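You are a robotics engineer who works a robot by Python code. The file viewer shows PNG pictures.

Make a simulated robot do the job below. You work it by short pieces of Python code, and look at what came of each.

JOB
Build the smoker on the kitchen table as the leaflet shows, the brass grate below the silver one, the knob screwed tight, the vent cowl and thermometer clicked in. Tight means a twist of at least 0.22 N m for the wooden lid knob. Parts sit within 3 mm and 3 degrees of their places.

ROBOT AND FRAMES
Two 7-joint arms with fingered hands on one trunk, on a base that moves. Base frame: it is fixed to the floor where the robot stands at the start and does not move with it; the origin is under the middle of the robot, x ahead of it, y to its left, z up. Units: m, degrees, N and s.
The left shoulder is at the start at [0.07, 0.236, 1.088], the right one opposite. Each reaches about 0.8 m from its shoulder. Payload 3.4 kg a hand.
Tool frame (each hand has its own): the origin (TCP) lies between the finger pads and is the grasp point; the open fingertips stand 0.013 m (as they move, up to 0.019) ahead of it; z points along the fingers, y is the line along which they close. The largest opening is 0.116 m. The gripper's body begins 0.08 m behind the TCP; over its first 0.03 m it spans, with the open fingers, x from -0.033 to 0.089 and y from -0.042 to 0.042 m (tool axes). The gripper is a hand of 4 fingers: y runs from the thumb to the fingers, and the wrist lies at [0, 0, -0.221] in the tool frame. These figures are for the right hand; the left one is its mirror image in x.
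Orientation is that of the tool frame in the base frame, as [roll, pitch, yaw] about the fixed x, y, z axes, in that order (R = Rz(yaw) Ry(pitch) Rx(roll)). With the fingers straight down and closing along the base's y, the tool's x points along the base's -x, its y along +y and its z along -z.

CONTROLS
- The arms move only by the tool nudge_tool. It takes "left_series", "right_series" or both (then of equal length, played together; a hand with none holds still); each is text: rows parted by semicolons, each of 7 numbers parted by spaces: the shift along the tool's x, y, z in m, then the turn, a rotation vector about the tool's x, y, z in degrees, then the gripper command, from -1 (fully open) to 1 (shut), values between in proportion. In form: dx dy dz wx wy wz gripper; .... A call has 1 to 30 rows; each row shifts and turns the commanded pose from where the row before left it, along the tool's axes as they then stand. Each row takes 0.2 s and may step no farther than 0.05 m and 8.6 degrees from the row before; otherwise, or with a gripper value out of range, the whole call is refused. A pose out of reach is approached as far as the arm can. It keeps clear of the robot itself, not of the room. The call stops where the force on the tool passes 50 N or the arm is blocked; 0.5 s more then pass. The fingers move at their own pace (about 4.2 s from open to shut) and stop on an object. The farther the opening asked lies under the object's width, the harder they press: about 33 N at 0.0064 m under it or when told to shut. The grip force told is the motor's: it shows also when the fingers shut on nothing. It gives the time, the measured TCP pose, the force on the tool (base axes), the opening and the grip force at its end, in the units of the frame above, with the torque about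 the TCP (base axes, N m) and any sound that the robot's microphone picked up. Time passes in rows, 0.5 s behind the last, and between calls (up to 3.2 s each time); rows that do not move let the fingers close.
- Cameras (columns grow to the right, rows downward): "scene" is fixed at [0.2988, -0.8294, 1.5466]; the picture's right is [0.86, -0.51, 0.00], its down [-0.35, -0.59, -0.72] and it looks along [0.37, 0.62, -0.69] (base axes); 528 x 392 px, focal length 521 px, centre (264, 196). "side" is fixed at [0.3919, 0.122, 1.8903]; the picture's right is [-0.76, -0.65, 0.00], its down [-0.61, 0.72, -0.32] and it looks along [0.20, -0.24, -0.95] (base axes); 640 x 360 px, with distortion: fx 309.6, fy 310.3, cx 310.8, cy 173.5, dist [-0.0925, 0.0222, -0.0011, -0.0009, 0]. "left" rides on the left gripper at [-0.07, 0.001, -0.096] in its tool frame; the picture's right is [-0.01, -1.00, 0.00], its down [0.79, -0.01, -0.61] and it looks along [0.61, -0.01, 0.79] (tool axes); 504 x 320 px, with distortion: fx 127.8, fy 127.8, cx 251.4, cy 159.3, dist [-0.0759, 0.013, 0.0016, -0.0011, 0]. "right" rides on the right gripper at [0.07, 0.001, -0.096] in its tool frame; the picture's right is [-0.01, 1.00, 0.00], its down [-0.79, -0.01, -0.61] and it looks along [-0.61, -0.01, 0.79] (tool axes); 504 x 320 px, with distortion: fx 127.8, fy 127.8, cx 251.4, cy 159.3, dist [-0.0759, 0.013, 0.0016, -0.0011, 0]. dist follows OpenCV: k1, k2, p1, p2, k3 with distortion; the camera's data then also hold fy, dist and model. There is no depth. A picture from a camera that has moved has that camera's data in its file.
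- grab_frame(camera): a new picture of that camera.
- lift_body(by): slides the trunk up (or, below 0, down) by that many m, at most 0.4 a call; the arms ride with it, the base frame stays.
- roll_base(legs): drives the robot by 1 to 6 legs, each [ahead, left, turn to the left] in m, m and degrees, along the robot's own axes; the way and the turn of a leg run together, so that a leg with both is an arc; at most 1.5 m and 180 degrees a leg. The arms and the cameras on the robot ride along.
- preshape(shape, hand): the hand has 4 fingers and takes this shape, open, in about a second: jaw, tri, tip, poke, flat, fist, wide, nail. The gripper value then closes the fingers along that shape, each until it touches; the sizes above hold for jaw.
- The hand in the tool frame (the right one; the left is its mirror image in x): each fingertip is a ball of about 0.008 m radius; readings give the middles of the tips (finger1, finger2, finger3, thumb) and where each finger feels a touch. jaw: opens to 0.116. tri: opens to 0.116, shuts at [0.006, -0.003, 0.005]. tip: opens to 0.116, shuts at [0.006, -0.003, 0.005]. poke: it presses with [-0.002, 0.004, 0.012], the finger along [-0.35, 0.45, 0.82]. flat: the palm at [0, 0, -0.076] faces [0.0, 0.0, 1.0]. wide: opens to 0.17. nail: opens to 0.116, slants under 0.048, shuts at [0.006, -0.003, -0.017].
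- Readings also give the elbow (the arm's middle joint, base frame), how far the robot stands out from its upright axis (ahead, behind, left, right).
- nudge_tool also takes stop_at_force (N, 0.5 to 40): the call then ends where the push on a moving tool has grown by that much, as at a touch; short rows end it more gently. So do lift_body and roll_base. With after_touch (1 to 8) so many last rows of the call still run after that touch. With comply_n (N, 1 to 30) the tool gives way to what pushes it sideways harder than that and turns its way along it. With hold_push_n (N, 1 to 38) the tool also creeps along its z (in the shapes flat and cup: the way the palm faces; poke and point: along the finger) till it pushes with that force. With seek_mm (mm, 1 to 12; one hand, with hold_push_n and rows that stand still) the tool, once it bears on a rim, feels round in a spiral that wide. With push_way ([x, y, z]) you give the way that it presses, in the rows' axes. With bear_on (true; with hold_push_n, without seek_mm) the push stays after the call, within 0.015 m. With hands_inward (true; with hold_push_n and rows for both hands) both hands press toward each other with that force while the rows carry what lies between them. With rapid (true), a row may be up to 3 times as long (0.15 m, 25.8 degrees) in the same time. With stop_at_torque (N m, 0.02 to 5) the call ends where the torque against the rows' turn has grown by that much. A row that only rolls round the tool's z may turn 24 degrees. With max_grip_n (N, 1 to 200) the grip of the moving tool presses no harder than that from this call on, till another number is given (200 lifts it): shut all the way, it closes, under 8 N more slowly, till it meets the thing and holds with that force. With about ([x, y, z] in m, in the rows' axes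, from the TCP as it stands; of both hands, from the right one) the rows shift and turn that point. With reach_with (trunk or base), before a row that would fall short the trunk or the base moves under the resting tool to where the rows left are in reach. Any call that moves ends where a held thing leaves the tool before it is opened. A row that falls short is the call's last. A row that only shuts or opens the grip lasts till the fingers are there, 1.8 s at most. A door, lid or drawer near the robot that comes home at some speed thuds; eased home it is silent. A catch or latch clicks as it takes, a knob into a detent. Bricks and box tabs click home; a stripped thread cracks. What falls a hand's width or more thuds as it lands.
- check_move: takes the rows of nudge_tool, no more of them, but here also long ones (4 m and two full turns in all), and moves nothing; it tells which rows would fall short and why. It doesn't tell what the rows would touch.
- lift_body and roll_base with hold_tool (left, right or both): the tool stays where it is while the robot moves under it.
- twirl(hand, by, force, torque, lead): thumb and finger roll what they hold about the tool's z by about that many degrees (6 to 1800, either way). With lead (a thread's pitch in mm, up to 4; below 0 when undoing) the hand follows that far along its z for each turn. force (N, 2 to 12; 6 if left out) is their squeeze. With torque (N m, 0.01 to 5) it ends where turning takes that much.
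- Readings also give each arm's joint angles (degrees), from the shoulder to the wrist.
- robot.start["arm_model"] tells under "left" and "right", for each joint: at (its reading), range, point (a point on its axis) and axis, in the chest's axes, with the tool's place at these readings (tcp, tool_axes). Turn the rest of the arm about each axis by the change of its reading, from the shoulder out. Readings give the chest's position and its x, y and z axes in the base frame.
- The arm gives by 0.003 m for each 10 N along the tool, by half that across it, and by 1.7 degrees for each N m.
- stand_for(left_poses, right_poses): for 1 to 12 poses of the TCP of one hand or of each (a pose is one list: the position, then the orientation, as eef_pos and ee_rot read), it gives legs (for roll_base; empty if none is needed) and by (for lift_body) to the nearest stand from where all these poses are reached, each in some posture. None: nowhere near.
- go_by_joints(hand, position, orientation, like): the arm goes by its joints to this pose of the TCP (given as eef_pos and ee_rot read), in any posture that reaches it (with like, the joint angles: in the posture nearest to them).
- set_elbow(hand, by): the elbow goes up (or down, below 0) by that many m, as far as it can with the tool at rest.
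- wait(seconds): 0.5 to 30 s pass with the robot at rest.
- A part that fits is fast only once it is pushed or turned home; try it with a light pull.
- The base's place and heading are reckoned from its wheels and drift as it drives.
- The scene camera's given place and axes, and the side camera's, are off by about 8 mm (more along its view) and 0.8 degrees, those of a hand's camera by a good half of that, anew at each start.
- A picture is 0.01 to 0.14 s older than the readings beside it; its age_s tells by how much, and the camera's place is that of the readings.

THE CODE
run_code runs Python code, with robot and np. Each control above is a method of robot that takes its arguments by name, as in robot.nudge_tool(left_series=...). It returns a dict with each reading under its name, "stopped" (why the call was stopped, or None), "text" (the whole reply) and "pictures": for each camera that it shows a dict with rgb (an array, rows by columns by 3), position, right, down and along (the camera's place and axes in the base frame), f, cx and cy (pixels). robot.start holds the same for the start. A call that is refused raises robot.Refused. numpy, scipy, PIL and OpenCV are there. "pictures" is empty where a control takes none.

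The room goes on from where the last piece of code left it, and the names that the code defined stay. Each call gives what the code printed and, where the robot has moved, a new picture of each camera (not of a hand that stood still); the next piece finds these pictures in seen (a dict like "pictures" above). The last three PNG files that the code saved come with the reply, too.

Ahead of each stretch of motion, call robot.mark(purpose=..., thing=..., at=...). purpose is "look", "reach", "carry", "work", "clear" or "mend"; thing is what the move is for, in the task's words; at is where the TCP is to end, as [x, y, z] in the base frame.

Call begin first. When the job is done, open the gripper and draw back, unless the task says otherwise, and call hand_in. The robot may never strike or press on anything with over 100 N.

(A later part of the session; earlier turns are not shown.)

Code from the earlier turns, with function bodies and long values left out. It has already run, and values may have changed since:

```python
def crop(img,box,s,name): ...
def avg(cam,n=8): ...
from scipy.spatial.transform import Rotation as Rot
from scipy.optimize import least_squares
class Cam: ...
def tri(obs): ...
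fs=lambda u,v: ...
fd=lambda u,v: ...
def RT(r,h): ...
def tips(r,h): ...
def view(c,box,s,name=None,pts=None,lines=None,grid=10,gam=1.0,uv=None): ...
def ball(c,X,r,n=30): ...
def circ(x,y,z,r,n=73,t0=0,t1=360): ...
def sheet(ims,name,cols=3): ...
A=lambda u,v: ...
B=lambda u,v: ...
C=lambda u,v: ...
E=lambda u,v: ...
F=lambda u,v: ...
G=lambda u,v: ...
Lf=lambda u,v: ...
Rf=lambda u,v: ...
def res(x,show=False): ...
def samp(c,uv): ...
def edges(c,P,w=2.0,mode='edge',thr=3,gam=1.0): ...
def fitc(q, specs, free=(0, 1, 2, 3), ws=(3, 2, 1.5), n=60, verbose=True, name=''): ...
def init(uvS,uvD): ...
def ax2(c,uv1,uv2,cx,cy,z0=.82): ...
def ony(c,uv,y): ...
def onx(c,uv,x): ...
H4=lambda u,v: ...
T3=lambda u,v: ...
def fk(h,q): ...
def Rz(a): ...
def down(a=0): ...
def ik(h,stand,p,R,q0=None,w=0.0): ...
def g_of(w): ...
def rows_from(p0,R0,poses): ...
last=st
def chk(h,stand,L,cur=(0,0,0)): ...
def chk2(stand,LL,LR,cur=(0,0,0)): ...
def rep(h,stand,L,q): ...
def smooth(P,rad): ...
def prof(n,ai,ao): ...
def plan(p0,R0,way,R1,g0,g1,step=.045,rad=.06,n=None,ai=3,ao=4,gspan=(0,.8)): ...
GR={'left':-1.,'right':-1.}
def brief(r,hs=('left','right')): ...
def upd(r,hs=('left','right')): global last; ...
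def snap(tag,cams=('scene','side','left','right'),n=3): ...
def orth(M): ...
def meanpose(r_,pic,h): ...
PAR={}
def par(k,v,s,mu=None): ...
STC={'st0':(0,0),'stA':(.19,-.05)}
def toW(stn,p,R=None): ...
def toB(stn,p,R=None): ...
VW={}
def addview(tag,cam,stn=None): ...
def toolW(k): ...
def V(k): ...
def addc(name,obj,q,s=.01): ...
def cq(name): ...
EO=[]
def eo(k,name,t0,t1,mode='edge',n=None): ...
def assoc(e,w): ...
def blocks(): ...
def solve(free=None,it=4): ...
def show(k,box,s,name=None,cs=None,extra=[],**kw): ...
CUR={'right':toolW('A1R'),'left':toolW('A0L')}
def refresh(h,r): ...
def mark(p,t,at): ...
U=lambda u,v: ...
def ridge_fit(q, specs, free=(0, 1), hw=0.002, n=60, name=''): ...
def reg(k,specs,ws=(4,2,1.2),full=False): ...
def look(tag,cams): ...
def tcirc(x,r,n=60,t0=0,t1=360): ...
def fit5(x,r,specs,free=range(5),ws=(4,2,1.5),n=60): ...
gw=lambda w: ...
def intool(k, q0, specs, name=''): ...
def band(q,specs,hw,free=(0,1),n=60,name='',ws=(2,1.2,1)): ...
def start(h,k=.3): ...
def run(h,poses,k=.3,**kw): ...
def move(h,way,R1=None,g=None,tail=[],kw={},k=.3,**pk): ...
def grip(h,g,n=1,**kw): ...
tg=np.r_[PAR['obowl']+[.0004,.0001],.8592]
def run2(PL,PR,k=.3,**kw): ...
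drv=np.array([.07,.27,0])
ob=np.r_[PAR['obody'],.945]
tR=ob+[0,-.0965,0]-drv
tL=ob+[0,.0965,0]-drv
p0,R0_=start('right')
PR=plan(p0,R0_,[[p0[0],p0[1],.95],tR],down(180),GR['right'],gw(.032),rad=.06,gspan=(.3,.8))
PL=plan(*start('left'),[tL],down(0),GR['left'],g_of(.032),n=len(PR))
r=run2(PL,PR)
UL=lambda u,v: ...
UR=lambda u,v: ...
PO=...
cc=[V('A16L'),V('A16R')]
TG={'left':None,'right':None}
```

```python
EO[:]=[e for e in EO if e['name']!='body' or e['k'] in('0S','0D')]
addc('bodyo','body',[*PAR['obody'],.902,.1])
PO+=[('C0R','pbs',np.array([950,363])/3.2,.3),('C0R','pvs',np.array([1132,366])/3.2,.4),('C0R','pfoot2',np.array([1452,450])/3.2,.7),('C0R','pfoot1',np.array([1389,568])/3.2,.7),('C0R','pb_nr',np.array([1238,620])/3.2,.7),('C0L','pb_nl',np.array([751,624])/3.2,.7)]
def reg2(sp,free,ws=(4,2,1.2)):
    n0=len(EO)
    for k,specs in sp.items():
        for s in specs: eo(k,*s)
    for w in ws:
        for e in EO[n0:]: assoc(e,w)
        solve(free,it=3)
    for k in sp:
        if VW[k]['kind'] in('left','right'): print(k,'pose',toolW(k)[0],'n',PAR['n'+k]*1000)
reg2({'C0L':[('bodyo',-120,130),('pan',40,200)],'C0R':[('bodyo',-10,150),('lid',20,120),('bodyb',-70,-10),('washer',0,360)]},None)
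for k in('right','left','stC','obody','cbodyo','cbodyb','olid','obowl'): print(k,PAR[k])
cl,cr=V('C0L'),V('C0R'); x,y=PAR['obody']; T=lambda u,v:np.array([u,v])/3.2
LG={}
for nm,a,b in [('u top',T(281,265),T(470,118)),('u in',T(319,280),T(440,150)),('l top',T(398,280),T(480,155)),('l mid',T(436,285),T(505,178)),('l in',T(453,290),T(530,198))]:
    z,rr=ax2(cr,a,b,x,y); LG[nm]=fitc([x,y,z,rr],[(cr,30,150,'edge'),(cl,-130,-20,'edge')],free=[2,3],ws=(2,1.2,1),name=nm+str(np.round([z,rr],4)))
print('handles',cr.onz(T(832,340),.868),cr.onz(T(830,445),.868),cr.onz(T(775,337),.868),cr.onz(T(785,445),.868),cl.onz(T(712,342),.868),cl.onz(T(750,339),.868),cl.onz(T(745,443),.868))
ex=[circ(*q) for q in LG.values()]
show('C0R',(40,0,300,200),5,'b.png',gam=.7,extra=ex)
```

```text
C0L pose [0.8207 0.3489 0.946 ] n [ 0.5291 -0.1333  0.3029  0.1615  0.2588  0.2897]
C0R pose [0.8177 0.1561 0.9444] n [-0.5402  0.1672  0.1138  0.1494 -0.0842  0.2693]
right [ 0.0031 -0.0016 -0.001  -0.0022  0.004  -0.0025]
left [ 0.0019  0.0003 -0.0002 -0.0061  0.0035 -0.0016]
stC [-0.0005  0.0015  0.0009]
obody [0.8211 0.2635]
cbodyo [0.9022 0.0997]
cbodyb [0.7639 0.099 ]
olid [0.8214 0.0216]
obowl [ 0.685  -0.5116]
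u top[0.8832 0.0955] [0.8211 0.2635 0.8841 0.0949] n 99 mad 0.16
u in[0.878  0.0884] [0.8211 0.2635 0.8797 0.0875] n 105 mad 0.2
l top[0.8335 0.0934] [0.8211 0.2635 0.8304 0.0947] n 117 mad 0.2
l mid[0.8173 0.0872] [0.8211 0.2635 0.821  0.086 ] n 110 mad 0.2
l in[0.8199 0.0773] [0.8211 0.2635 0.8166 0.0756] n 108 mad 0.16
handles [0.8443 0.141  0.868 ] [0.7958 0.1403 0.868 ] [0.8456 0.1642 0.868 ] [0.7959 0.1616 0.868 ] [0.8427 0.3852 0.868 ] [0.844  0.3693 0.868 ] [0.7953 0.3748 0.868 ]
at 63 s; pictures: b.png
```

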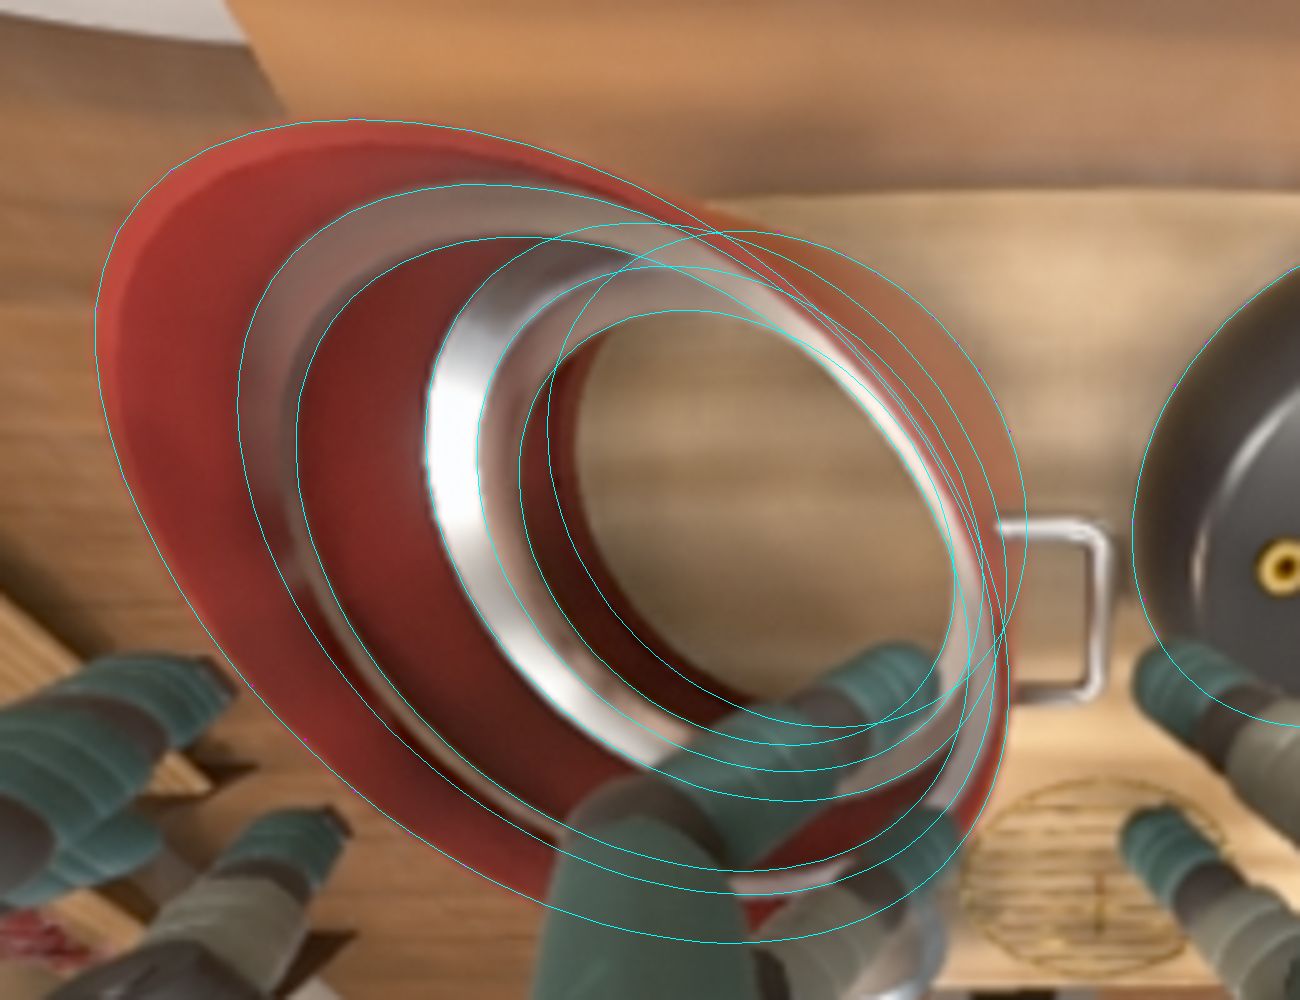

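```python
CUR['left']=toolW('C0L'); CUR['right']=toolW('C0R')
ob=np.r_[PAR['obody'],.8985]; tL=ob+[0,.096,0]; tR=ob-[0,.096,0]
PL=plan(*start('left'),[tL+[0,0,.022],tL],down(0),GR['left'],g_of(.02),n=7,rad=.015,gspan=(.3,1))
PR=plan(*start('right'),[tR+[0,0,.022],tR],down(180),GR['right'],gw(.02),n=7,rad=.015,gspan=(.3,1))
PL+=[(tL,down(0),1.)]*3; PR+=[(tR,down(180),1.)]*3
mark('reach','smoker body',tR)
r=run2(PL,PR,max_grip_n=20)
look('C1',('left','right'))
sheet([view(V(k),(0,0,504,260),2.5,grid=0,lines=[circ(*cq('bodyo'))]) for k in('C1L','C1R')],'a.png',1)
```

```text
t 66.5 stopped: None
  left {'eef_pos': [0.8208, 0.3575, 0.8988], 'ee_rot': [-180.0, -0.1, 179.9], 'ft_force': [-1.5, -1.9, -0.1], 'mean force': [-0.34, -1.12, -0.21], 'ft_torque': [0.0, -0.01, -0.01], 'grip_width': 0.0, 'finger_force': 14.2, 'shape': 'jaw', 'fingertips': [[-0.0202, 0.0068, 0.0037], [0.0186, 0.007, 0.0044], [0.0188, -0.0065, 0.0035], [-0.0179, -0.006, 0.0047]], 'touch': [[-0.018, 0.0017, 0.0036], [0.0173, 0.0022, 0.0037], [0.0189, -0.0014, 0.0042], [-0.0191, -0.0007, 0.0035]], 'joint angles': [102.2, 27.8, -102.2, 73.3, -78.0, 87.0, -46.1], 'elbow': [0.5781, 0.5437, 1.1299]}
  right {'eef_pos': [0.8213, 0.1653, 0.8965], 'ee_rot': [-180.0, -0.1, 0.0], 'ft_force': [-0.3, 2.0, -0.2], 'mean force': [-0.51, 2.27, -0.16], 'ft_torque': [-0.01, 0.0, 0.0], 'grip_width': 0.0019, 'finger_force': 20.2, 'shape': 'wide', 'fingertips': [[0.0191, 0.0055, 0.0043], [-0.0184, 0.0058, 0.0035], [-0.0188, -0.0072, 0.0033], [0.018, -0.0074, 0.0039]], 'touch': [[0.0177, 0.001, 0.0047], [-0.0181, 0.0009, 0.0028], [-0.0186, -0.0016, 0.0033], [0.0186, -0.0019, 0.0036]], 'joint angles': [98.4, 10.5, -96.8, 61.3, -80.4, 89.2, -39.9], 'elbow': [0.5982, -0.0497, 1.1183]}
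   {"left joints allow a turn about the tool's z of": [120.0, -220.0], "right joints allow a turn about the tool's z of": [210.0, -130.0], 'robot x, y, heading': [0.2623, 0.2058, -0.1], 'chest position': [0.2642, 0.2087, 1.0832]}
  W left [0.8197 0.3596 0.8981] [179.96  -0.08 179.96]
  err mm [-1.4  0.  -0.4]
  W right [0.8212 0.1672 0.8974] [179.94  -0.11   0.11]
  err mm [ 0.1 -0.3 -1.1]
at 67 s; pictures: scene, right, left, side, a.png
```

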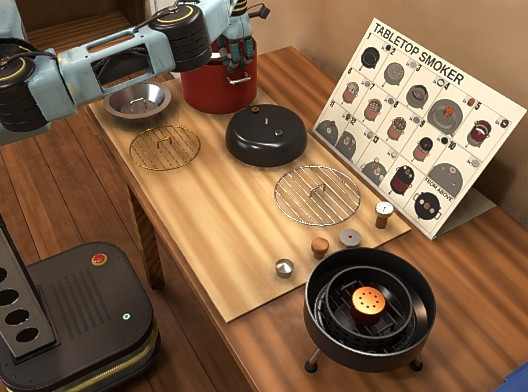

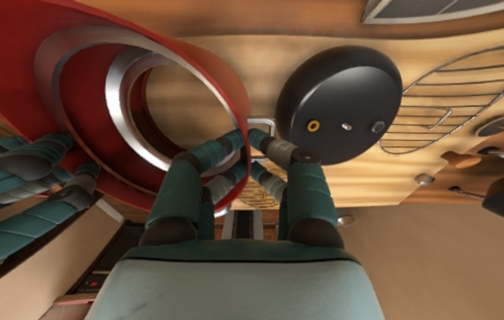

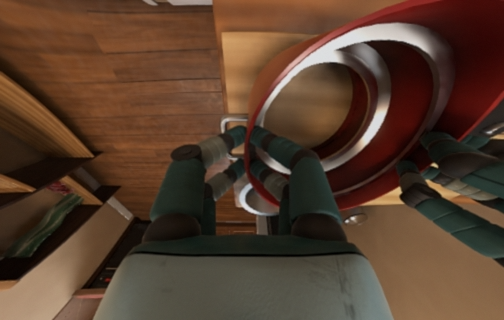

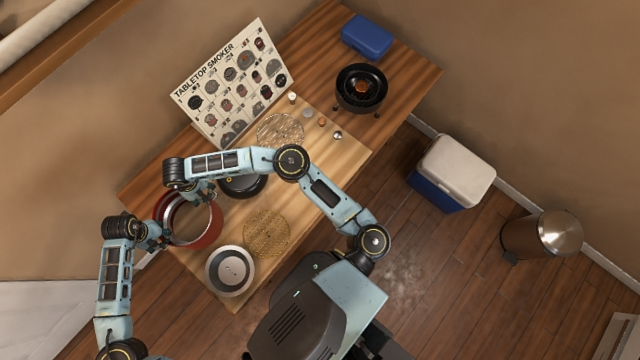

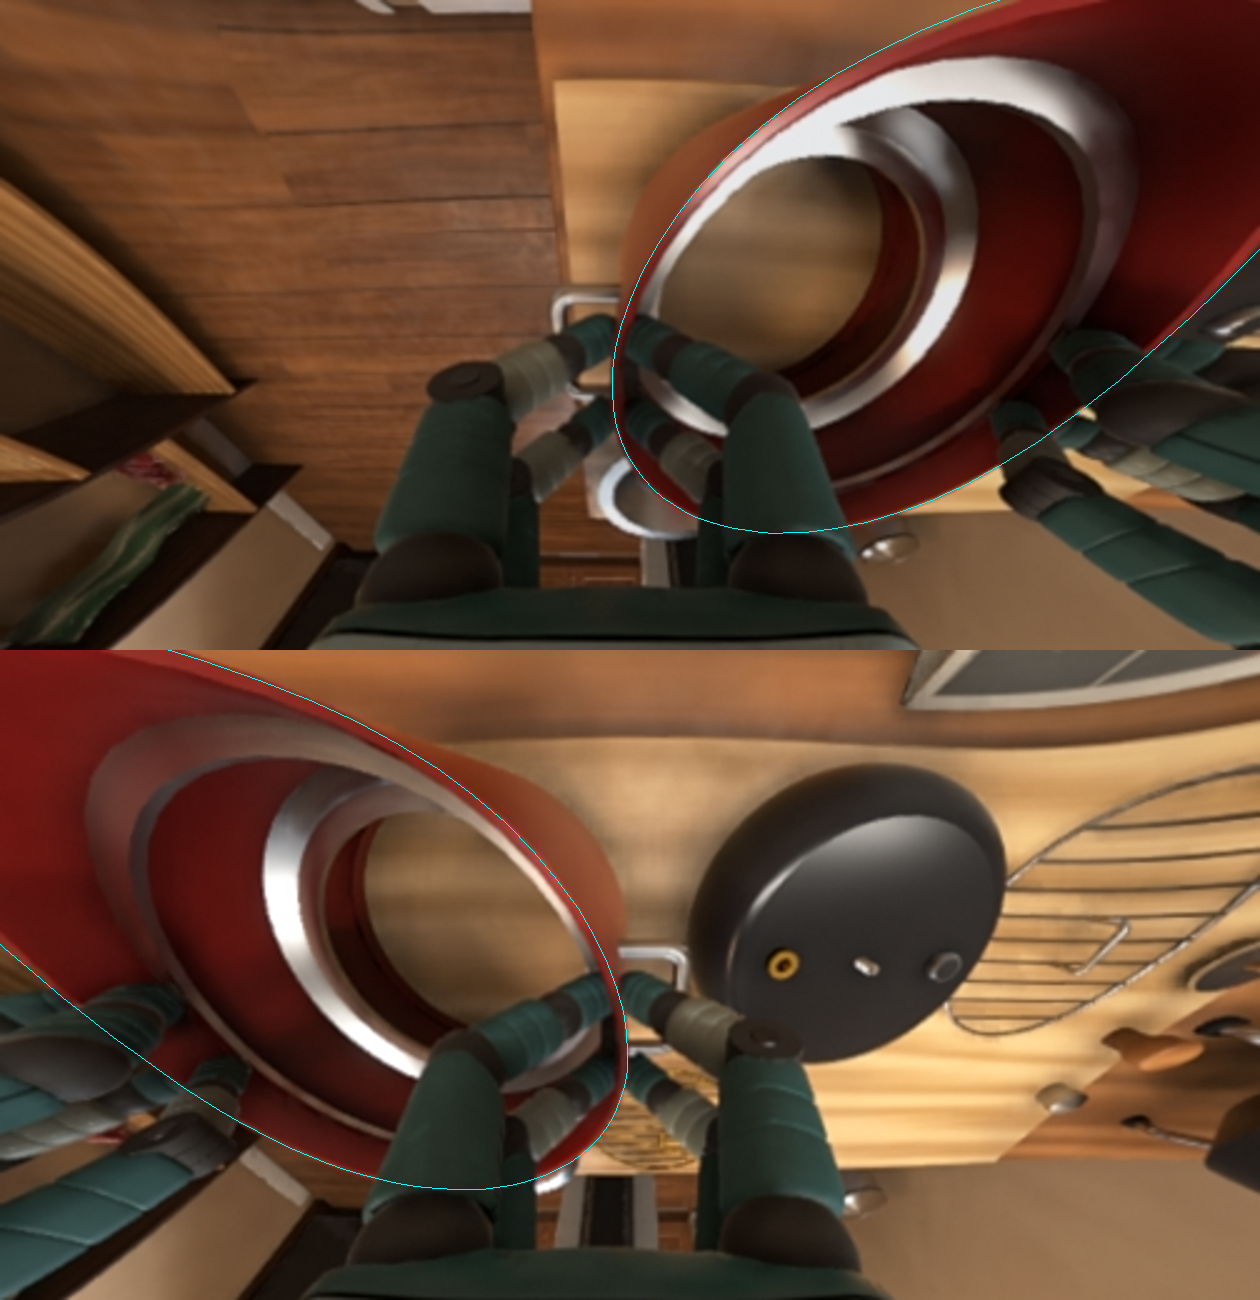

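```python
mark('carry','smoker body',[.685,-.6076,1.009])
r=upd(robot.lift_body(by=.10))
for h in('left','right'): refresh(h,r)
TG={'left':None,'right':None}
look('C2',('left','right','scene'))
BZ=cq('bodyo')[2]
def bodyspec(side):
    a=(20,150) if side=='R' else (-140,-10)
    return [(LG['l top'][2]-BZ,LG['l top'][3],*a),(LG['u in'][2]-BZ,LG['u in'][3],*a),(0,.0997,*((-70,10) if side=='R' else (0,70)))]
for k in('C1L','C2L','C1R','C2R'):
    p=toolW(k)[0]; intool(k,p+[0,.096 if k[-1]=='R' else -.096,.004],bodyspec(k[-1]),k)
d=np.array([-.214,-.228,.05])
PL=plan(*start('left'),[start('left')[0]+d],None or start('left')[1],1,1,step=.03)
PR=plan(*start('right'),[start('right')[0]+d],start('right')[1],1,1,n=len(PL))
print(robot.check_move(left_series=rows_from(*start('left'),PL),right_series=rows_from(*start('right'),PR))['text'])
```

```text
t 68.4 stopped: None
  left {'eef_pos': [0.8219, 0.3572, 0.9964], 'ee_rot': [-180.0, -0.1, 179.9], 'ft_force': [-0.9, -0.7, -3.0], 'ft_torque': [-0.05, 0.0, -0.09], 'grip_width': 0.0, 'finger_force': 19.6, 'shape': 'jaw', 'fingertips': [[-0.0202, 0.0068, 0.0037], [0.0186, 0.007, 0.0044], [0.0188, -0.0065, 0.0035], [-0.0179, -0.006, 0.0047]], 'touch': [[-0.0177, 0.002, 0.0041], [0.0179, 0.0019, 0.0039], [0.0188, -0.001, 0.004], [-0.0182, -0.0013, 0.0038]], 'joint angles': [102.5, 27.8, -102.8, 73.4, -77.6, 86.6, -46.1], 'elbow': [0.5793, 0.5451, 1.2348]}
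  right {'eef_pos': [0.8202, 0.1651, 0.9964], 'ee_rot': [-180.0, 0.0, 0.0], 'ft_force': [0.8, 1.9, -3.4], 'ft_torque': [-0.01, -0.03, 0.01], 'grip_width': 0.0017, 'finger_force': 20.1, 'shape': 'wide', 'fingertips': [[0.0191, 0.0055, 0.0043], [-0.0184, 0.0058, 0.0035], [-0.0188, -0.0072, 0.0033], [0.018, -0.0074, 0.0039]], 'touch': [[0.0183, 0.0005, 0.0042], [-0.0175, 0.0007, 0.0026], [-0.0186, -0.0016, 0.0044], [0.0185, -0.0018, 0.0042]], 'joint angles': [98.5, 10.8, -97.1, 61.8, -80.3, 88.9, -39.6], 'elbow': [0.5992, -0.052, 1.2179]}
   {'robot x, y, heading': [0.2624, 0.2058, -0.1], 'chest position': [0.2658, 0.2087, 1.1842]}
  W left [0.821  0.3585 0.9959] [179.99  -0.06 179.92]
  W right [0.8208 0.1667 0.9968] [179.94  -0.06   0.09]
C1L W [0.8202 0.264  0.902 ] tool [-0.0006 -0.0955 -0.004 ] 111 0.14
C2L W [0.8213 0.2628 0.9996] tool [-0.0005 -0.0957 -0.0038] 110 0.15
C1R W [0.8213 0.2632 0.9021] tool [ 0.0003 -0.096  -0.0048] 109 0.1
C2R W [0.8211 0.2626 1.0018] tool [ 0.0005 -0.0959 -0.0051] 107 0.19
every row is in reach
left fingertips at the last pose, as now bent (base frame): [[0.626, 0.136, 1.044], [0.588, 0.136, 1.044], [0.588, 0.123, 1.044], [0.625, 0.123, 1.044]]
right fingertips at the last pose, as now bent (base frame): [[0.625, -0.069, 1.044], [0.587, -0.069, 1.045], [0.587, -0.056, 1.044], [0.624, -0.056, 1.044]]
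at 68 s; pictures: scene, right, left, side
```

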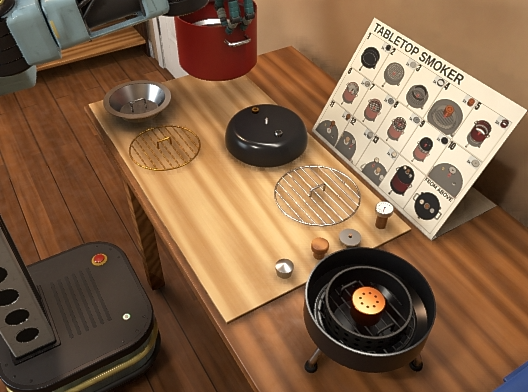

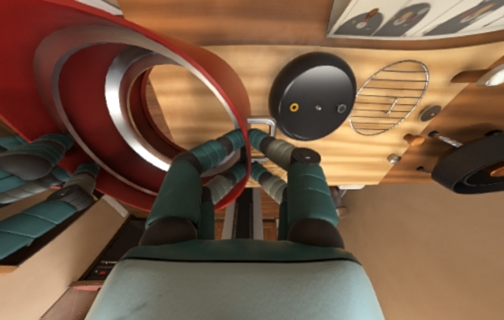

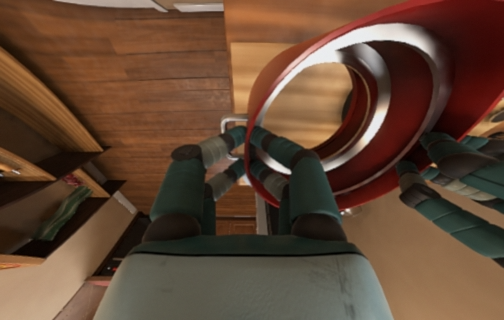

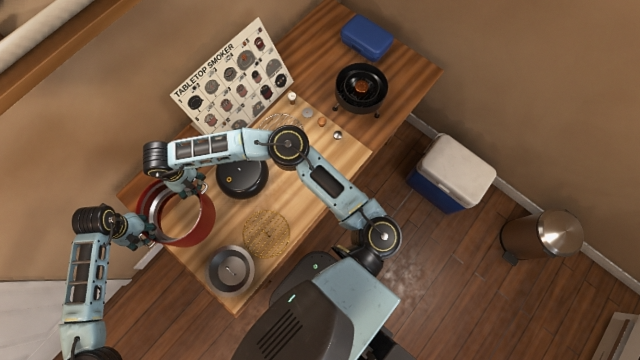

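```python
sB=(.34,-.34,0,1.184); cur=(.2624,.2058,0)
S_=lambda z:('s',(.685,-.5116,z),0)
L1=[('b',(.685,-.4156,1.046),0),('b',(.685,-.4156,1.05),0),('m',(.72,-.1,1.0),0),('pan',(.606,.3,.86),0),('pan',(.606,.3,.787),0),('pan',(.606,.3,.86),0),('m',(.74,-.1,1.05),0),S_(1.08),S_(.92),S_(1.08),('m',(.72,-.15,1.0),0),('bg',(.601,.125,.85),0),('bg',(.601,.125,.778),0)]
L2=[('b',(.685,-.4156,1.046),0),('b',(.685,-.4156,1.05),0),('sg',(.822,-.192,.778),0),S_(1.08),('lid',(.821,.021,.83),0),S_(1.14),('th',(.8825,-.331,.81),0),('w',(.802,-.331,.77),0),('k',(.726,-.331,.79),0),('c',(.646,-.331,.775),0),('c',(.646,-.331,1.12),0)]
for L in (L1,L2):
    chk2(sB,L,[('b',(.685,-.6076,1.046),180)]+[('p',(.72,-.80,1.05),180)]*(len(L)-1),cur)
    rep('left',sB,L,last['left_joint angles'])
rep('right',sB,[('b',(.685,-.6076,1.046),180),('p',(.72,-.80,1.05),180)],last['right_joint angles'])
```

```text
every row is in reach
left fingertips at the last pose, as now bent (base frame): [[0.542, 0.677, 0.776], [0.504, 0.677, 0.776], [0.504, 0.664, 0.776], [0.541, 0.664, 0.776]]
right fingertips at the last pose, as now bent (base frame): [[0.662, -0.26, 1.047], [0.624, -0.26, 1.048], [0.624, -0.247, 1.047], [0.661, -0.247, 1.047]]
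left b        [116   3 -98  97 -65  81  -1] err 0.0 elbow [ 0.66 -0.11  1.3 ] d 0.427
left b        [117   3 -98  97 -63  81  -1] err 0.0 elbow [ 0.65 -0.11  1.31] d 0.427
left m        [ 108   68 -102  126  -82   90  -33] err 0.0 elbow [0.53 0.14 1.22] d 0.314
left pan      [  67  107  -93   86  -81   66 -112] err 0.0 elbow [0.36 0.17 1.2 ] d 0.46
left pan      [  44   99  -86   79  -73   51 -115] err 0.0 elbow [0.4  0.17 1.19] d 0.482
left pan      [  42  108  -76   86  -73   59 -114] err 0.0 elbow [0.38 0.17 1.23] d 0.46
left m        [ 114   64 -100  119  -75   95  -35] err 0.0 elbow [0.54 0.13 1.24] d 0.343
left s        [117 -17 -94  69 -61  88  -5] err 0.0 elbow [ 0.63 -0.21  1.3 ] d 0.508
left s        [ 89 -17 -97  74 -89  83   1] err 0.0 elbow [ 0.66 -0.21  1.18] d 0.496
left s        [116 -17 -94  69 -62  89  -5] err 0.0 elbow [ 0.63 -0.21  1.3 ] d 0.508
left m        [ 109   58 -103  125  -80   87  -24] err 0.0 elbow [0.57 0.11 1.23] d 0.318
left bg       [ 60 113 -91 125 -97  61 -76] err 0.0 elbow [0.34 0.16 1.22] d 0.319
left bg       [  38  103  -83  117 -102   46  -70] err 0.0 elbow [0.39 0.17 1.21] d 0.351
every row is in reach
left fingertips at the last pose, as now bent (base frame): [[0.586, 0.221, 1.118], [0.548, 0.221, 1.118], [0.548, 0.208, 1.118], [0.585, 0.208, 1.118]]
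right fingertips at the last pose, as now bent (base frame): [[0.662, -0.26, 1.047], [0.624, -0.26, 1.048], [0.624, -0.247, 1.047], [0.661, -0.247, 1.047]]
left b        [116   3 -98  97 -65  81  -1] err 0.0 elbow [ 0.66 -0.11  1.3 ] d 0.427
left b        [117   3 -98  97 -63  81  -1] err 0.0 elbow [ 0.65 -0.11  1.31] d 0.427
left sg       [  74   34 -101   86 -103   70  -34] err 0.0 elbow [0.64 0.03 1.11] d 0.462
left s        [116 -17 -94  69 -62  89  -5] err 0.0 elbow [ 0.63 -0.21  1.29] d 0.508
left lid      [ 76  63 -95  89 -96  73 -63] err 0.0 elbow [0.55 0.13 1.15] d 0.451
left s        [125 -19 -93  62 -54  93 -10] err 0.0 elbow [ 0.61 -0.22  1.33] d 0.525
left th       [ 76   1 -99  49 -94  74 -40] err 0.0 elbow [ 0.67 -0.13  1.12] d 0.548
left w        [  71   11 -100   74 -105   73  -23] err 0.0 elbow [ 0.66 -0.08  1.09] d 0.495
left k        [  73   18 -103   96 -109   75   -7] err 0.0 elbow [ 0.66 -0.05  1.1 ] d 0.428
left c        [  70   19 -107  110 -117   76    7] err 0.0 elbow [ 0.66 -0.04  1.08] d 0.38
left c        [126  22 -92 113 -55  87   0] err 0.0 elbow [ 0.62 -0.03  1.34] d 0.366
right b        [114  78 -98 131 -76  98 -35] err 0.0 elbow [ 0.49 -0.84  1.22] d 0.291
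right p        [ 92  91 -77 106 -86 105 -75] err 0.0 elbow [ 0.43 -0.85  1.19] d 0.395
at 68 s; pictures: scene, side
```

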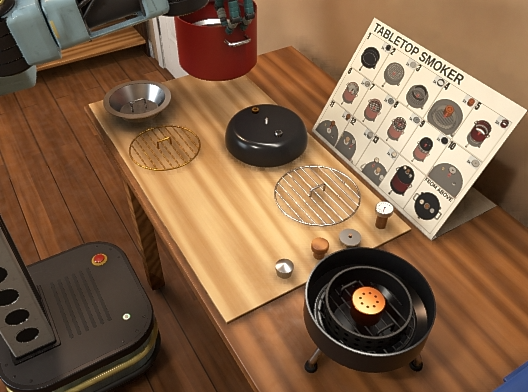

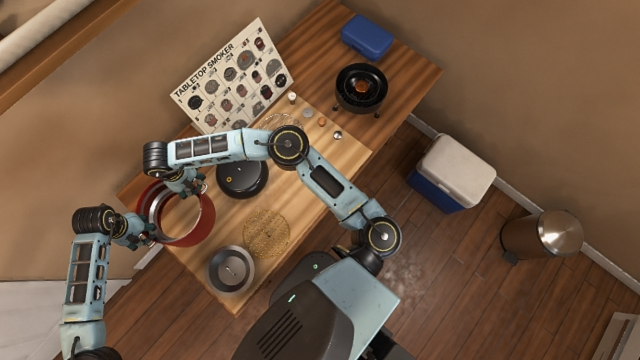

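```python
sB=(.305,-.335,-10,1.184)
L2b=L2+[('vent',(.685,-.564,1.12),0),('vent',(.685,-.564,1.08),0)]
for L in (L1,L2b):
    chk2(sB,L,[('b',(.685,-.6076,1.046),180)]+[('p',(.66,-.80,1.05),180)]*(len(L)-1),cur)
    rep('left',sB,L,last['left_joint angles'])
rep('right',sB,[('b',(.685,-.6076,1.046),180),('p',(.66,-.80,1.05),180)],last['right_joint angles'])
```

```text
every row is in reach
left fingertips at the last pose, as now bent (base frame): [[0.491, 0.72, 0.776], [0.454, 0.713, 0.776], [0.456, 0.7, 0.776], [0.492, 0.707, 0.776]]
right fingertips at the last pose, as now bent (base frame): [[0.713, -0.193, 1.047], [0.675, -0.2, 1.048], [0.673, -0.187, 1.047], [0.71, -0.181, 1.047]]
left b        [ 116   15 -101  100  -66   82    1] err 0.0 elbow [ 0.66 -0.11  1.3 ] d 0.415
left b        [ 117   15 -102  100  -65   82    1] err 0.0 elbow [ 0.66 -0.11  1.3 ] d 0.416
left m        [103  81 -97 127 -84  94 -34] err 0.0 elbow [0.53 0.14 1.2 ] d 0.309
left pan      [  67  116  -98   84  -76   62 -116] err 0.0 elbow [0.37 0.16 1.22] d 0.467
left pan      [  43  105  -96   77  -59   45 -122] err 0.0 elbow [0.43 0.16 1.21] d 0.488
left pan      [  43  115  -87   84  -63   54 -119] err 0.0 elbow [0.4  0.15 1.25] d 0.467
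left m        [111  76 -96 120 -78 100 -35] err 0.0 elbow [0.54 0.13 1.21] d 0.339
left s        [116  -6 -98  74 -62  88  -3] err 0.0 elbow [ 0.64 -0.21  1.3 ] d 0.497
left s        [  92   -5 -100   78  -85   80    3] err 0.0 elbow [ 0.67 -0.21  1.19] d 0.485
left s        [116  -6 -98  74 -62  88  -3] err 0.0 elbow [ 0.64 -0.21  1.3 ] d 0.497
left m        [ 107   71 -101  127  -82   91  -25] err 0.0 elbow [0.57 0.11 1.21] d 0.311
left bg       [ 57 122 -93 124 -93  55 -78] err 0.0 elbow [0.35 0.15 1.25] d 0.323
left bg       [ 33 111 -86 116 -96  37 -71] err 0.0 elbow [0.42 0.16 1.24] d 0.355
left hand would fall short: row 12 (row 12: the arm would meet the robot's body; short by 0.005 m and 0.0 degrees; the last pose is in reach with the trunk moved by 0.15 m; with reach_with the robot looks for a place from which the rows are in reach)
left fingertips at the last pose, as now bent (base frame): [[0.693, 0.056, 1.078], [0.655, 0.049, 1.078], [0.658, 0.036, 1.078], [0.694, 0.043, 1.078]]
right fingertips at the last pose, as now bent (base frame): [[0.713, -0.193, 1.047], [0.675, -0.2, 1.048], [0.673, -0.187, 1.047], [0.71, -0.181, 1.047]]
left b        [ 116   15 -101  100  -66   82    1] err 0.0 elbow [ 0.66 -0.11  1.3 ] d 0.415
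left b        [ 117   15 -102  100  -65   82    1] err 0.0 elbow [ 0.66 -0.11  1.3 ] d 0.416
left sg       [  73   45  -99   88 -102   69  -34] err 0.0 elbow [0.64 0.02 1.12] d 0.456
left s        [115  -6 -97  74 -63  88  -3] err 0.0 elbow [ 0.64 -0.21  1.3 ] d 0.497
left lid      [ 73  74 -93  90 -95  71 -64] err 0.0 elbow [0.55 0.12 1.15] d 0.449
left s        [124  -8 -98  66 -55  93  -7] err 0.0 elbow [ 0.62 -0.21  1.33] d 0.514
left th       [ 78  14 -99  54 -93  73 -38] err 0.0 elbow [ 0.68 -0.12  1.12] d 0.54
left w        [  71   23  -98   78 -104   71  -22] err 0.0 elbow [ 0.67 -0.08  1.09] d 0.486
left k        [  72   29 -100   99 -109   74   -6] err 0.0 elbow [ 0.67 -0.05  1.1 ] d 0.419
left c        [  69   30 -104  112 -117   75    8] err 0.0 elbow [ 0.66 -0.04  1.09] d 0.37
left c        [126  32 -96 116 -56  90   2] err 0.0 elbow [ 0.63 -0.03  1.33] d 0.356
left vent     [118 -21 -96  48 -59  95 -11] err 0.0 elbow [ 0.61 -0.27  1.3 ] d 0.55
left vent     [113 -19 -96  54 -64  92  -7] err 0.0 elbow [ 0.62 -0.27  1.28] d 0.54
right b        [ 115   55 -104  114  -74   91  -43] err 0.0 elbow [ 0.46 -0.81  1.26] d 0.365
right p        [ 114   78 -102  103  -83  100  -75] err 0.0 elbow [ 0.36 -0.85  1.21] d 0.406
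at 68 s; pictures: scene, side
```

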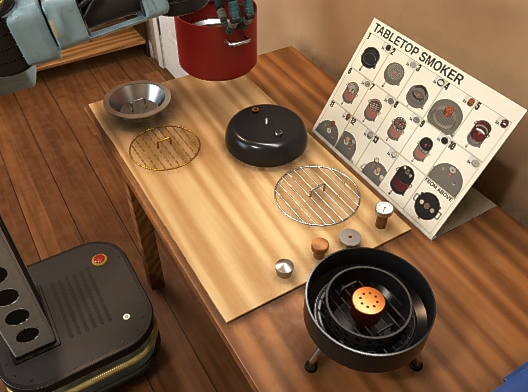

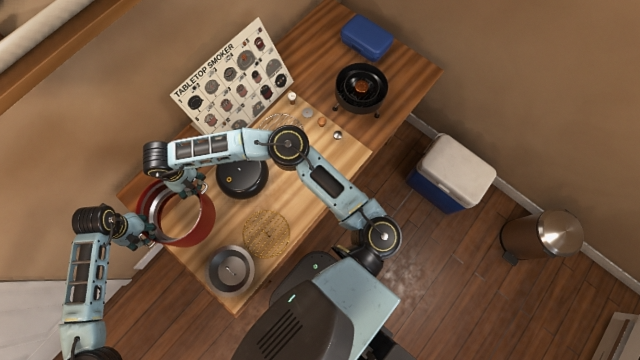

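```python
sB=(.297,-.35,-14,1.184)
for L in (L1,L2b):
    chk2(sB,L,[('b',(.685,-.6076,1.046),180)]+[('p',(.62,-.83,1.03),180)]*(len(L)-1),cur)
rep('left',sB,L2b,last['left_joint angles'])
rep('right',sB,[('b',(.685,-.6076,1.046),180),('p',(.62,-.83,1.03),180)],last['right_joint angles'])
```

```text
every row is in reach
left fingertips at the last pose, as now bent (base frame): [[0.459, 0.751, 0.776], [0.422, 0.742, 0.776], [0.425, 0.729, 0.776], [0.461, 0.738, 0.776]]
right fingertips at the last pose, as now bent (base frame): [[0.712, -0.183, 1.027], [0.675, -0.192, 1.028], [0.672, -0.18, 1.027], [0.708, -0.171, 1.028]]
every row is in reach
left fingertips at the last pose, as now bent (base frame): [[0.706, 0.103, 1.078], [0.669, 0.094, 1.078], [0.673, 0.081, 1.078], [0.708, 0.09, 1.078]]
right fingertips at the last pose, as now bent (base frame): [[0.712, -0.183, 1.027], [0.675, -0.192, 1.028], [0.672, -0.18, 1.027], [0.708, -0.171, 1.028]]
left b        [ 116   23 -102  106  -67   83    2] err 0.0 elbow [ 0.67 -0.11  1.29] d 0.394
left b        [ 117   23 -102  106  -66   83    2] err 0.0 elbow [ 0.67 -0.11  1.3 ] d 0.395
left sg       [  71   54  -98   91 -102   68  -35] err 0.0 elbow [0.64 0.02 1.12] d 0.446
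left s        [116   3 -99  82 -63  87   0] err 0.0 elbow [ 0.66 -0.21  1.3 ] d 0.474
left lid      [ 71  81 -92  90 -93  69 -67] err 0.0 elbow [0.55 0.11 1.16] d 0.45
left s        [ 125    1 -100   75  -54   92   -5] err 0.0 elbow [ 0.64 -0.21  1.34] d 0.493
left th       [  78   24 -100   62  -93   72  -36] err 0.0 elbow [ 0.69 -0.12  1.13] d 0.524
left w        [  70   32  -97   83 -105   71  -21] err 0.0 elbow [ 0.67 -0.08  1.1 ] d 0.47
left k        [  71   38  -99  104 -110   74   -6] err 0.0 elbow [ 0.67 -0.05  1.1 ] d 0.402
left c        [  67   39 -102  117 -119   75    8] err 0.0 elbow [ 0.66 -0.04  1.09] d 0.352
left c        [127  41 -97 120 -57  92   2] err 0.0 elbow [ 0.63 -0.03  1.32] d 0.337
left vent     [120 -10 -99  61 -57  93  -7] err 0.0 elbow [ 0.63 -0.27  1.31] d 0.527
left vent     [115  -9 -99  65 -62  89  -4] err 0.0 elbow [ 0.64 -0.26  1.29] d 0.517
right b        [ 114   45 -104  108  -72   88  -43] err 0.0 elbow [ 0.46 -0.81  1.27] d 0.388
right p        [ 110   78 -100  105  -84   98  -77] err 0.0 elbow [ 0.32 -0.87  1.21] d 0.398
at 68 s; pictures: scene, side
```

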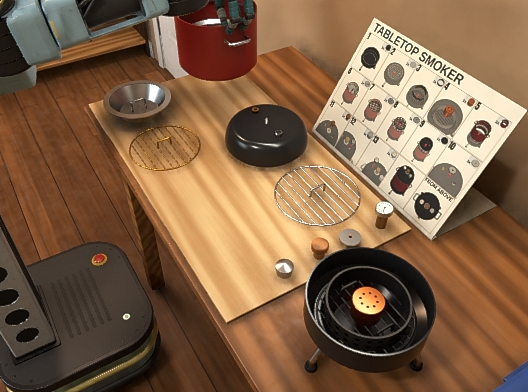

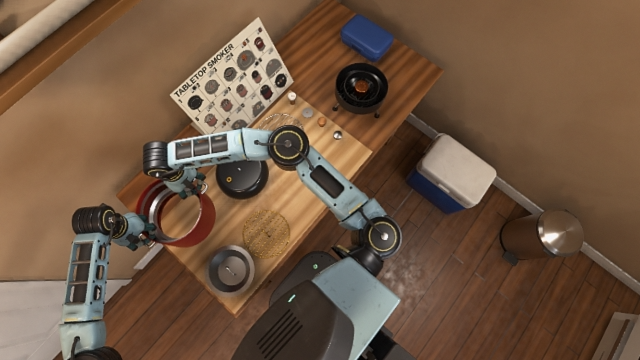

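```python
def both(c0,c1,dyaw,n=None,step=.03,ai=3,ao=4,k=.3,tilt=None):
    c0,c1=np.array(c0),np.array(c1)
    if n is None:
        n=1
        while np.diff(np.r_[0,prof(n,ai,ao)]).max()*np.linalg.norm(c1-c0)>step: n+=1
    out=[]
    for h in('left','right'):
        p,R=start(h,k); out.append([(c0+u*(c1-c0)+Rz(u*dyaw)@(p-c0)+(0 if tilt is None else u*np.array([0,0,tilt*(1 if h=='left' else -1)])),Rz(u*dyaw)@R,GR[h]) for u in prof(n,ai,ao)])
    return out
c0=(CUR['left'][0]+CUR['right'][0])/2
PL,PR=both(c0,[.678,.144,1.046],14)
mark('carry','smoker body',[.685,-.6076,1.009])
r=run2(PL,PR)
ok=r['stopped'] is None and all(t is not None for h in('left','right') for t in r.get(h+'_touch',[None]))
if ok:
    r=upd(robot.roll_base(legs=[[0,-.16,0],[.084,-.40,-14]]))
    par('stB',[0,.0015,0.001],[.008,.008,.015]); STC['stB']=(.3,-.35); STN='stB'; TG={'left':None,'right':None}
    look('B0',('scene','side','left','right'))
    sheet([show(k,(0,0,504,240),3,gam=.7,cs=['bowl','washer','cowl','thermo','sg'],pts=[PAR['pfoot1'],PAR['pfoot2'],PAR['pb_nr'],PAR['pb_fr']]) for k in('B0L','B0R')],'a.png',1)
```

```text
t 71.7 stopped: None
  left {'eef_pos': [0.6559, 0.2356, 1.0477], 'ee_rot': [179.9, 0.3, -166.3], 'ft_force': [-0.7, 5.0, -2.5], 'ft_torque': [0.02, 0.03, -0.01], 'grip_width': 0.0, 'finger_force': 19.4, 'shape': 'jaw', 'fingertips': [[-0.0202, 0.0068, 0.0037], [0.0186, 0.007, 0.0044], [0.0188, -0.0065, 0.0035], [-0.0185, -0.0066, 0.0039]], 'touch': [[-0.0178, 0.0031, 0.0036], [0.0179, 0.0022, 0.0037], [0.019, 0.0001, 0.0041], [-0.0192, -0.0008, 0.0038]], 'joint angles': [112.5, 24.1, -97.4, 106.3, -70.2, 86.4, 3.9], 'elbow': [0.5732, 0.5296, 1.2807]}
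  right {'eef_pos': [0.6995, 0.0499, 1.0476], 'ee_rot': [180.0, -0.1, 13.7], 'ft_force': [1.2, -5.2, -3.3], 'ft_torque': [-0.01, 0.01, -0.02], 'grip_width': 0.0019, 'finger_force': 19.9, 'shape': 'wide', 'fingertips': [[0.0191, 0.0055, 0.0043], [-0.019, 0.0058, 0.004], [-0.0188, -0.0072, 0.0033], [0.0188, -0.0073, 0.0038]], 'touch': [[0.0179, 0.0023, 0.0037], [-0.0181, 0.0022, 0.0036], [-0.0189, -0.0024, 0.0037], [0.019, -0.0015, 0.0035]], 'joint angles': [105.9, 46.0, -92.7, 108.3, -77.1, 94.6, -41.3], 'elbow': [0.5298, -0.2047, 1.2436]}
   {"left joints allow a turn about the tool's z of": [180.0, -210.0], "right joints allow a turn about the tool's z of": [230.0, -130.0], 'robot x, y, heading': [0.2624, 0.2058, -0.1], 'chest position': [0.2618, 0.2074, 1.1832]}
  W left [0.6541 0.2373 1.0471] [ 179.9     0.3  -166.29]
  err mm [-0.8  0.2  1.6]
  W right [0.6994 0.0511 1.0483] [179.98  -0.18  13.79]
  err mm [-1.7  0.2  1.9]
t 75.9 stopped: None
  left {'eef_pos': [0.6907, -0.4231, 1.0466], 'ee_rot': [180.0, 0.0, -179.6], 'ft_force': [0.1, 5.2, -3.7], 'ft_torque': [0.02, 0.04, 0.02], 'grip_width': 0.0, 'finger_force': 20.1, 'shape': 'jaw', 'fingertips': [[-0.0202, 0.0068, 0.0037], [0.0186, 0.007, 0.0044], [0.0188, -0.0065, 0.0035], [-0.0185, -0.0066, 0.0039]], 'touch': [[-0.0177, 0.0016, 0.0044], [0.0179, 0.002, 0.004], [0.0191, -0.0008, 0.0042], [-0.0191, -0.0019, 0.0035]], 'joint angles': [112.3, 24.2, -97.3, 106.1, -70.0, 86.5, 3.7], 'elbow': [0.6742, -0.1182, 1.279]}
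  right {'eef_pos': [0.6903, -0.6146, 1.0492], 'ee_rot': [-179.9, -0.1, 0.5], 'ft_force': [-0.1, -4.4, -2.9], 'ft_torque': [-0.02, 0.04, 0.01], 'grip_width': 0.0004, 'finger_force': 20.2, 'shape': 'wide', 'fingertips': [[0.0183, 0.007, 0.0039], [-0.019, 0.0058, 0.004], [-0.0188, -0.0072, 0.0033], [0.0186, -0.0074, 0.004]], 'touch': [[0.0178, 0.0021, 0.004], [-0.0177, 0.0021, 0.004], [-0.0194, -0.0014, 0.0035], [0.0191, -0.0016, 0.0039]], 'joint angles': [105.9, 46.0, -92.7, 108.3, -77.0, 94.7, -41.3], 'elbow': [0.4703, -0.8238, 1.2385]}
   {'robot x, y, heading': [0.2996, -0.3595, -13.1], 'chest position': [0.302, -0.3613, 1.1824]}
at 76 s; pictures: scene, right, left, side, a.png
```

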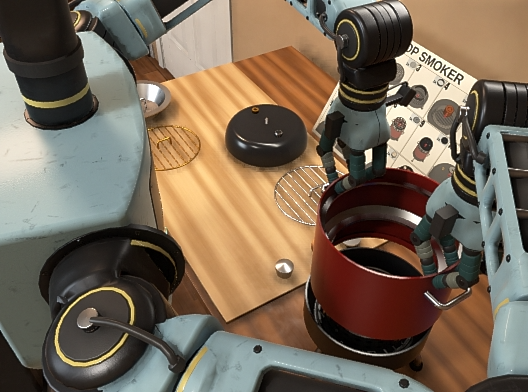

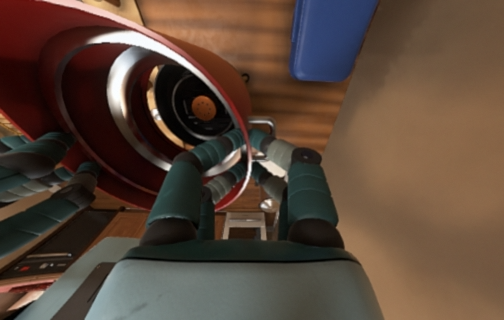

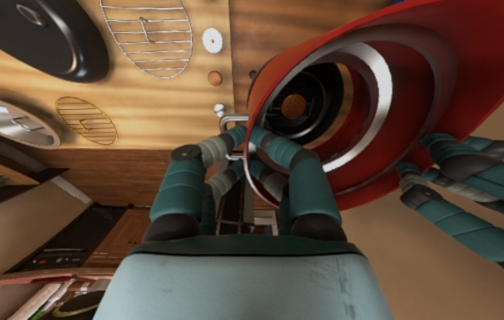

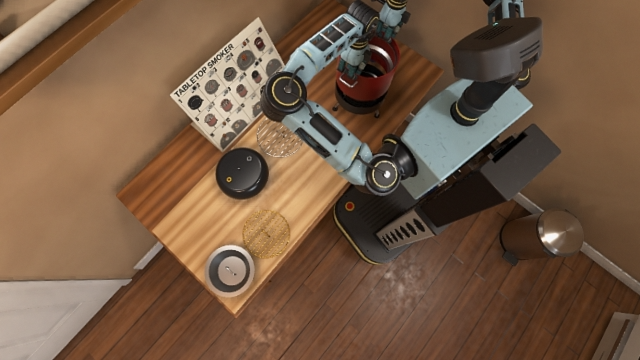

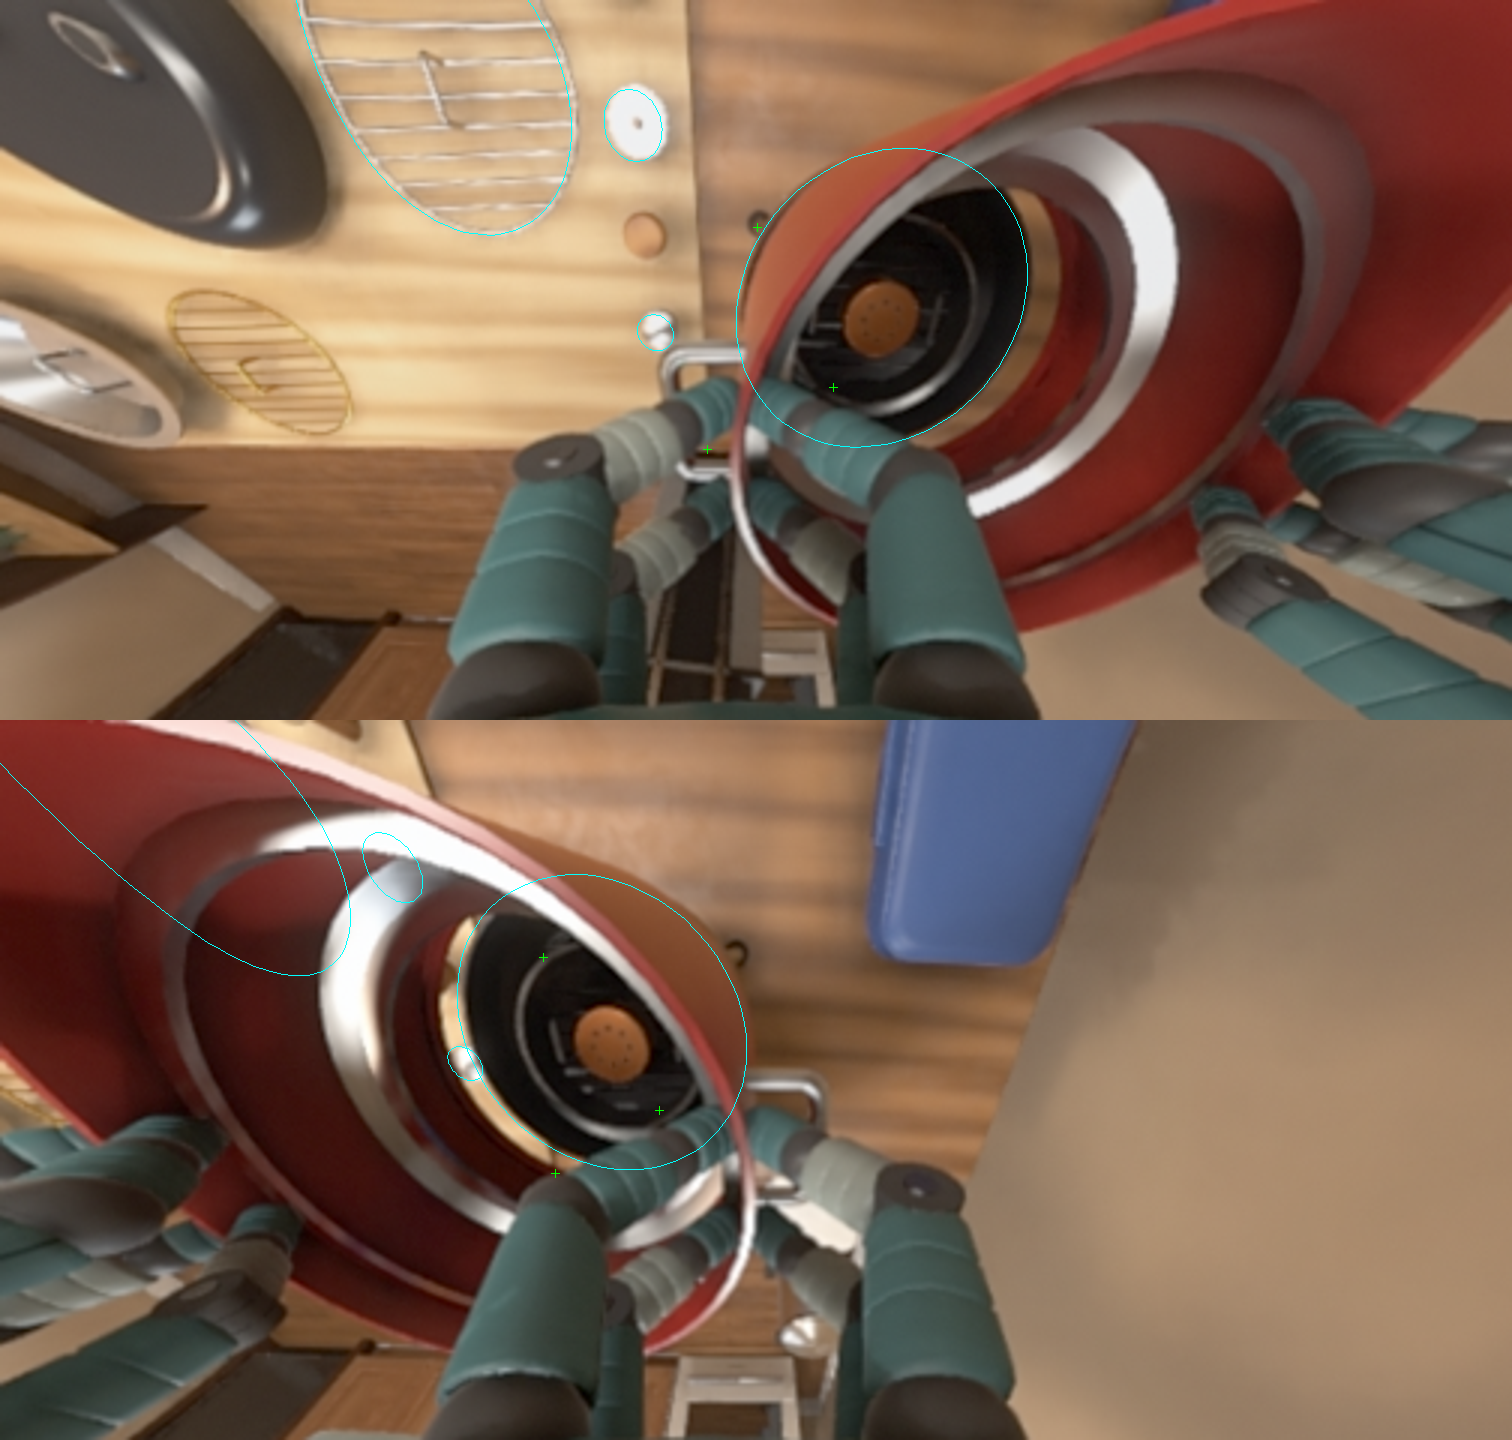

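```python
addc('can2','can2',[.6846,-.5119,.8664,.0252],s=.0005)
eo('A16S','can2',0,360); assoc(EO[-1],1.2)
PO+=[('B0L','pfoot2',np.array([760,223])/3,.7)]
reg2({'B0L':[('can2',0,360),('bowl',-130,-50),('washer',0,360),('knob',0,360),('lid',215,320)],'B0R':[('can2',0,360),('bowl',55,130)]},['stB','nB0L','nB0R','ocan2','ccan2'])
print(PAR['stB'],cq('can2'))
def fitbody(x,specs,ws=(3,1.5,1),free=range(5),n=40):
    # x: top centre + tilt; specs: (view,dz,r,t0,t1)
    x=np.array(x,float); free=list(free)
    P=lambda x,dz,rr,t0,t1:circ(0,0,dz,rr,n,t0,t1)@Rot.from_rotvec([x[3],x[4],0]).as_matrix().T+x[:3]
    for w in ws:
        D=[edges(V(s[0]),P(x,*s[1:5]),w,s[5] if len(s)>5 else 'edge',thr=1.5) for s in specs]
        def f(y,sp=False):
            xx=x.copy(); xx[free]=y
            L=[((V(s[0]).proj(P(xx,*s[1:5]))-e)*nn).sum(1)[ok] for s,(e,nn,ok) in zip(specs,D)]
            return L if sp else np.concatenate(L)
        o=least_squares(f,x[free],loss='cauchy',f_scale=.4,x_scale=.001); x[free]=o.x
    print('fit',x[:3],'tilt',np.round(np.degrees(x[3:]),2),[(len(a),round(float(np.median(a)),2)) for a in f(o.x,True) if len(a)]); return x,P
def bspecs(t): return [(t+'L',*s) for s in bodyspec('L')]+[(t+'R',*s) for s in bodyspec('R')]
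pc=(toolW('B0L')[0]+toolW('B0R')[0])/2+[0,0,.004]
x,P=fitbody([*pc,0,0],bspecs('B0')); print('bottom',P(x,-.138,0,0,1)[0])
xs,P=fitbody(x,[('B0S',0,.0997,60,170),('B0S',-.138,.0997,160,280),('B0D',-.138,.0997,70,170)],free=(0,1)); print('bottom',P(xs,-.138,0,0,1)[0])
show('B0S',(290,160,480,392),5,'a.png',cs=['bowl','b_outbot'],extra=[P(x,0,.0997,0,360),P(x,-.138,.0997,0,360)],gam=.55)
```

```text
B0L pose [ 0.6874 -0.4188  1.048 ] n [-0.4691 -0.1769  0.9624  0.3146  0.5783 -0.2836]
B0R pose [ 0.6902 -0.6096  1.0485] n [ 0.4578  0.1974 -0.1174  0.2435 -0.7417 -0.2749]
[-0.002   0.0036  0.0036] [ 0.6843 -0.5114  0.866   0.0257]
fit [ 0.6895 -0.5141  1.0526] tilt [-0.14  0.17] [(40, -0.01), (37, -0.0), (15, -0.44), (40, -0.19), (36, 0.01), (31, -0.0)]
bottom [ 0.6891 -0.5144  0.9146]
fit [ 0.6907 -0.5132  1.0526] tilt [-0.14  0.17] [(21, -0.17), (34, -0.1), (40, -0.11)]
bottom [ 0.6903 -0.5135  0.9146]
at 76 s; pictures: a.png
```

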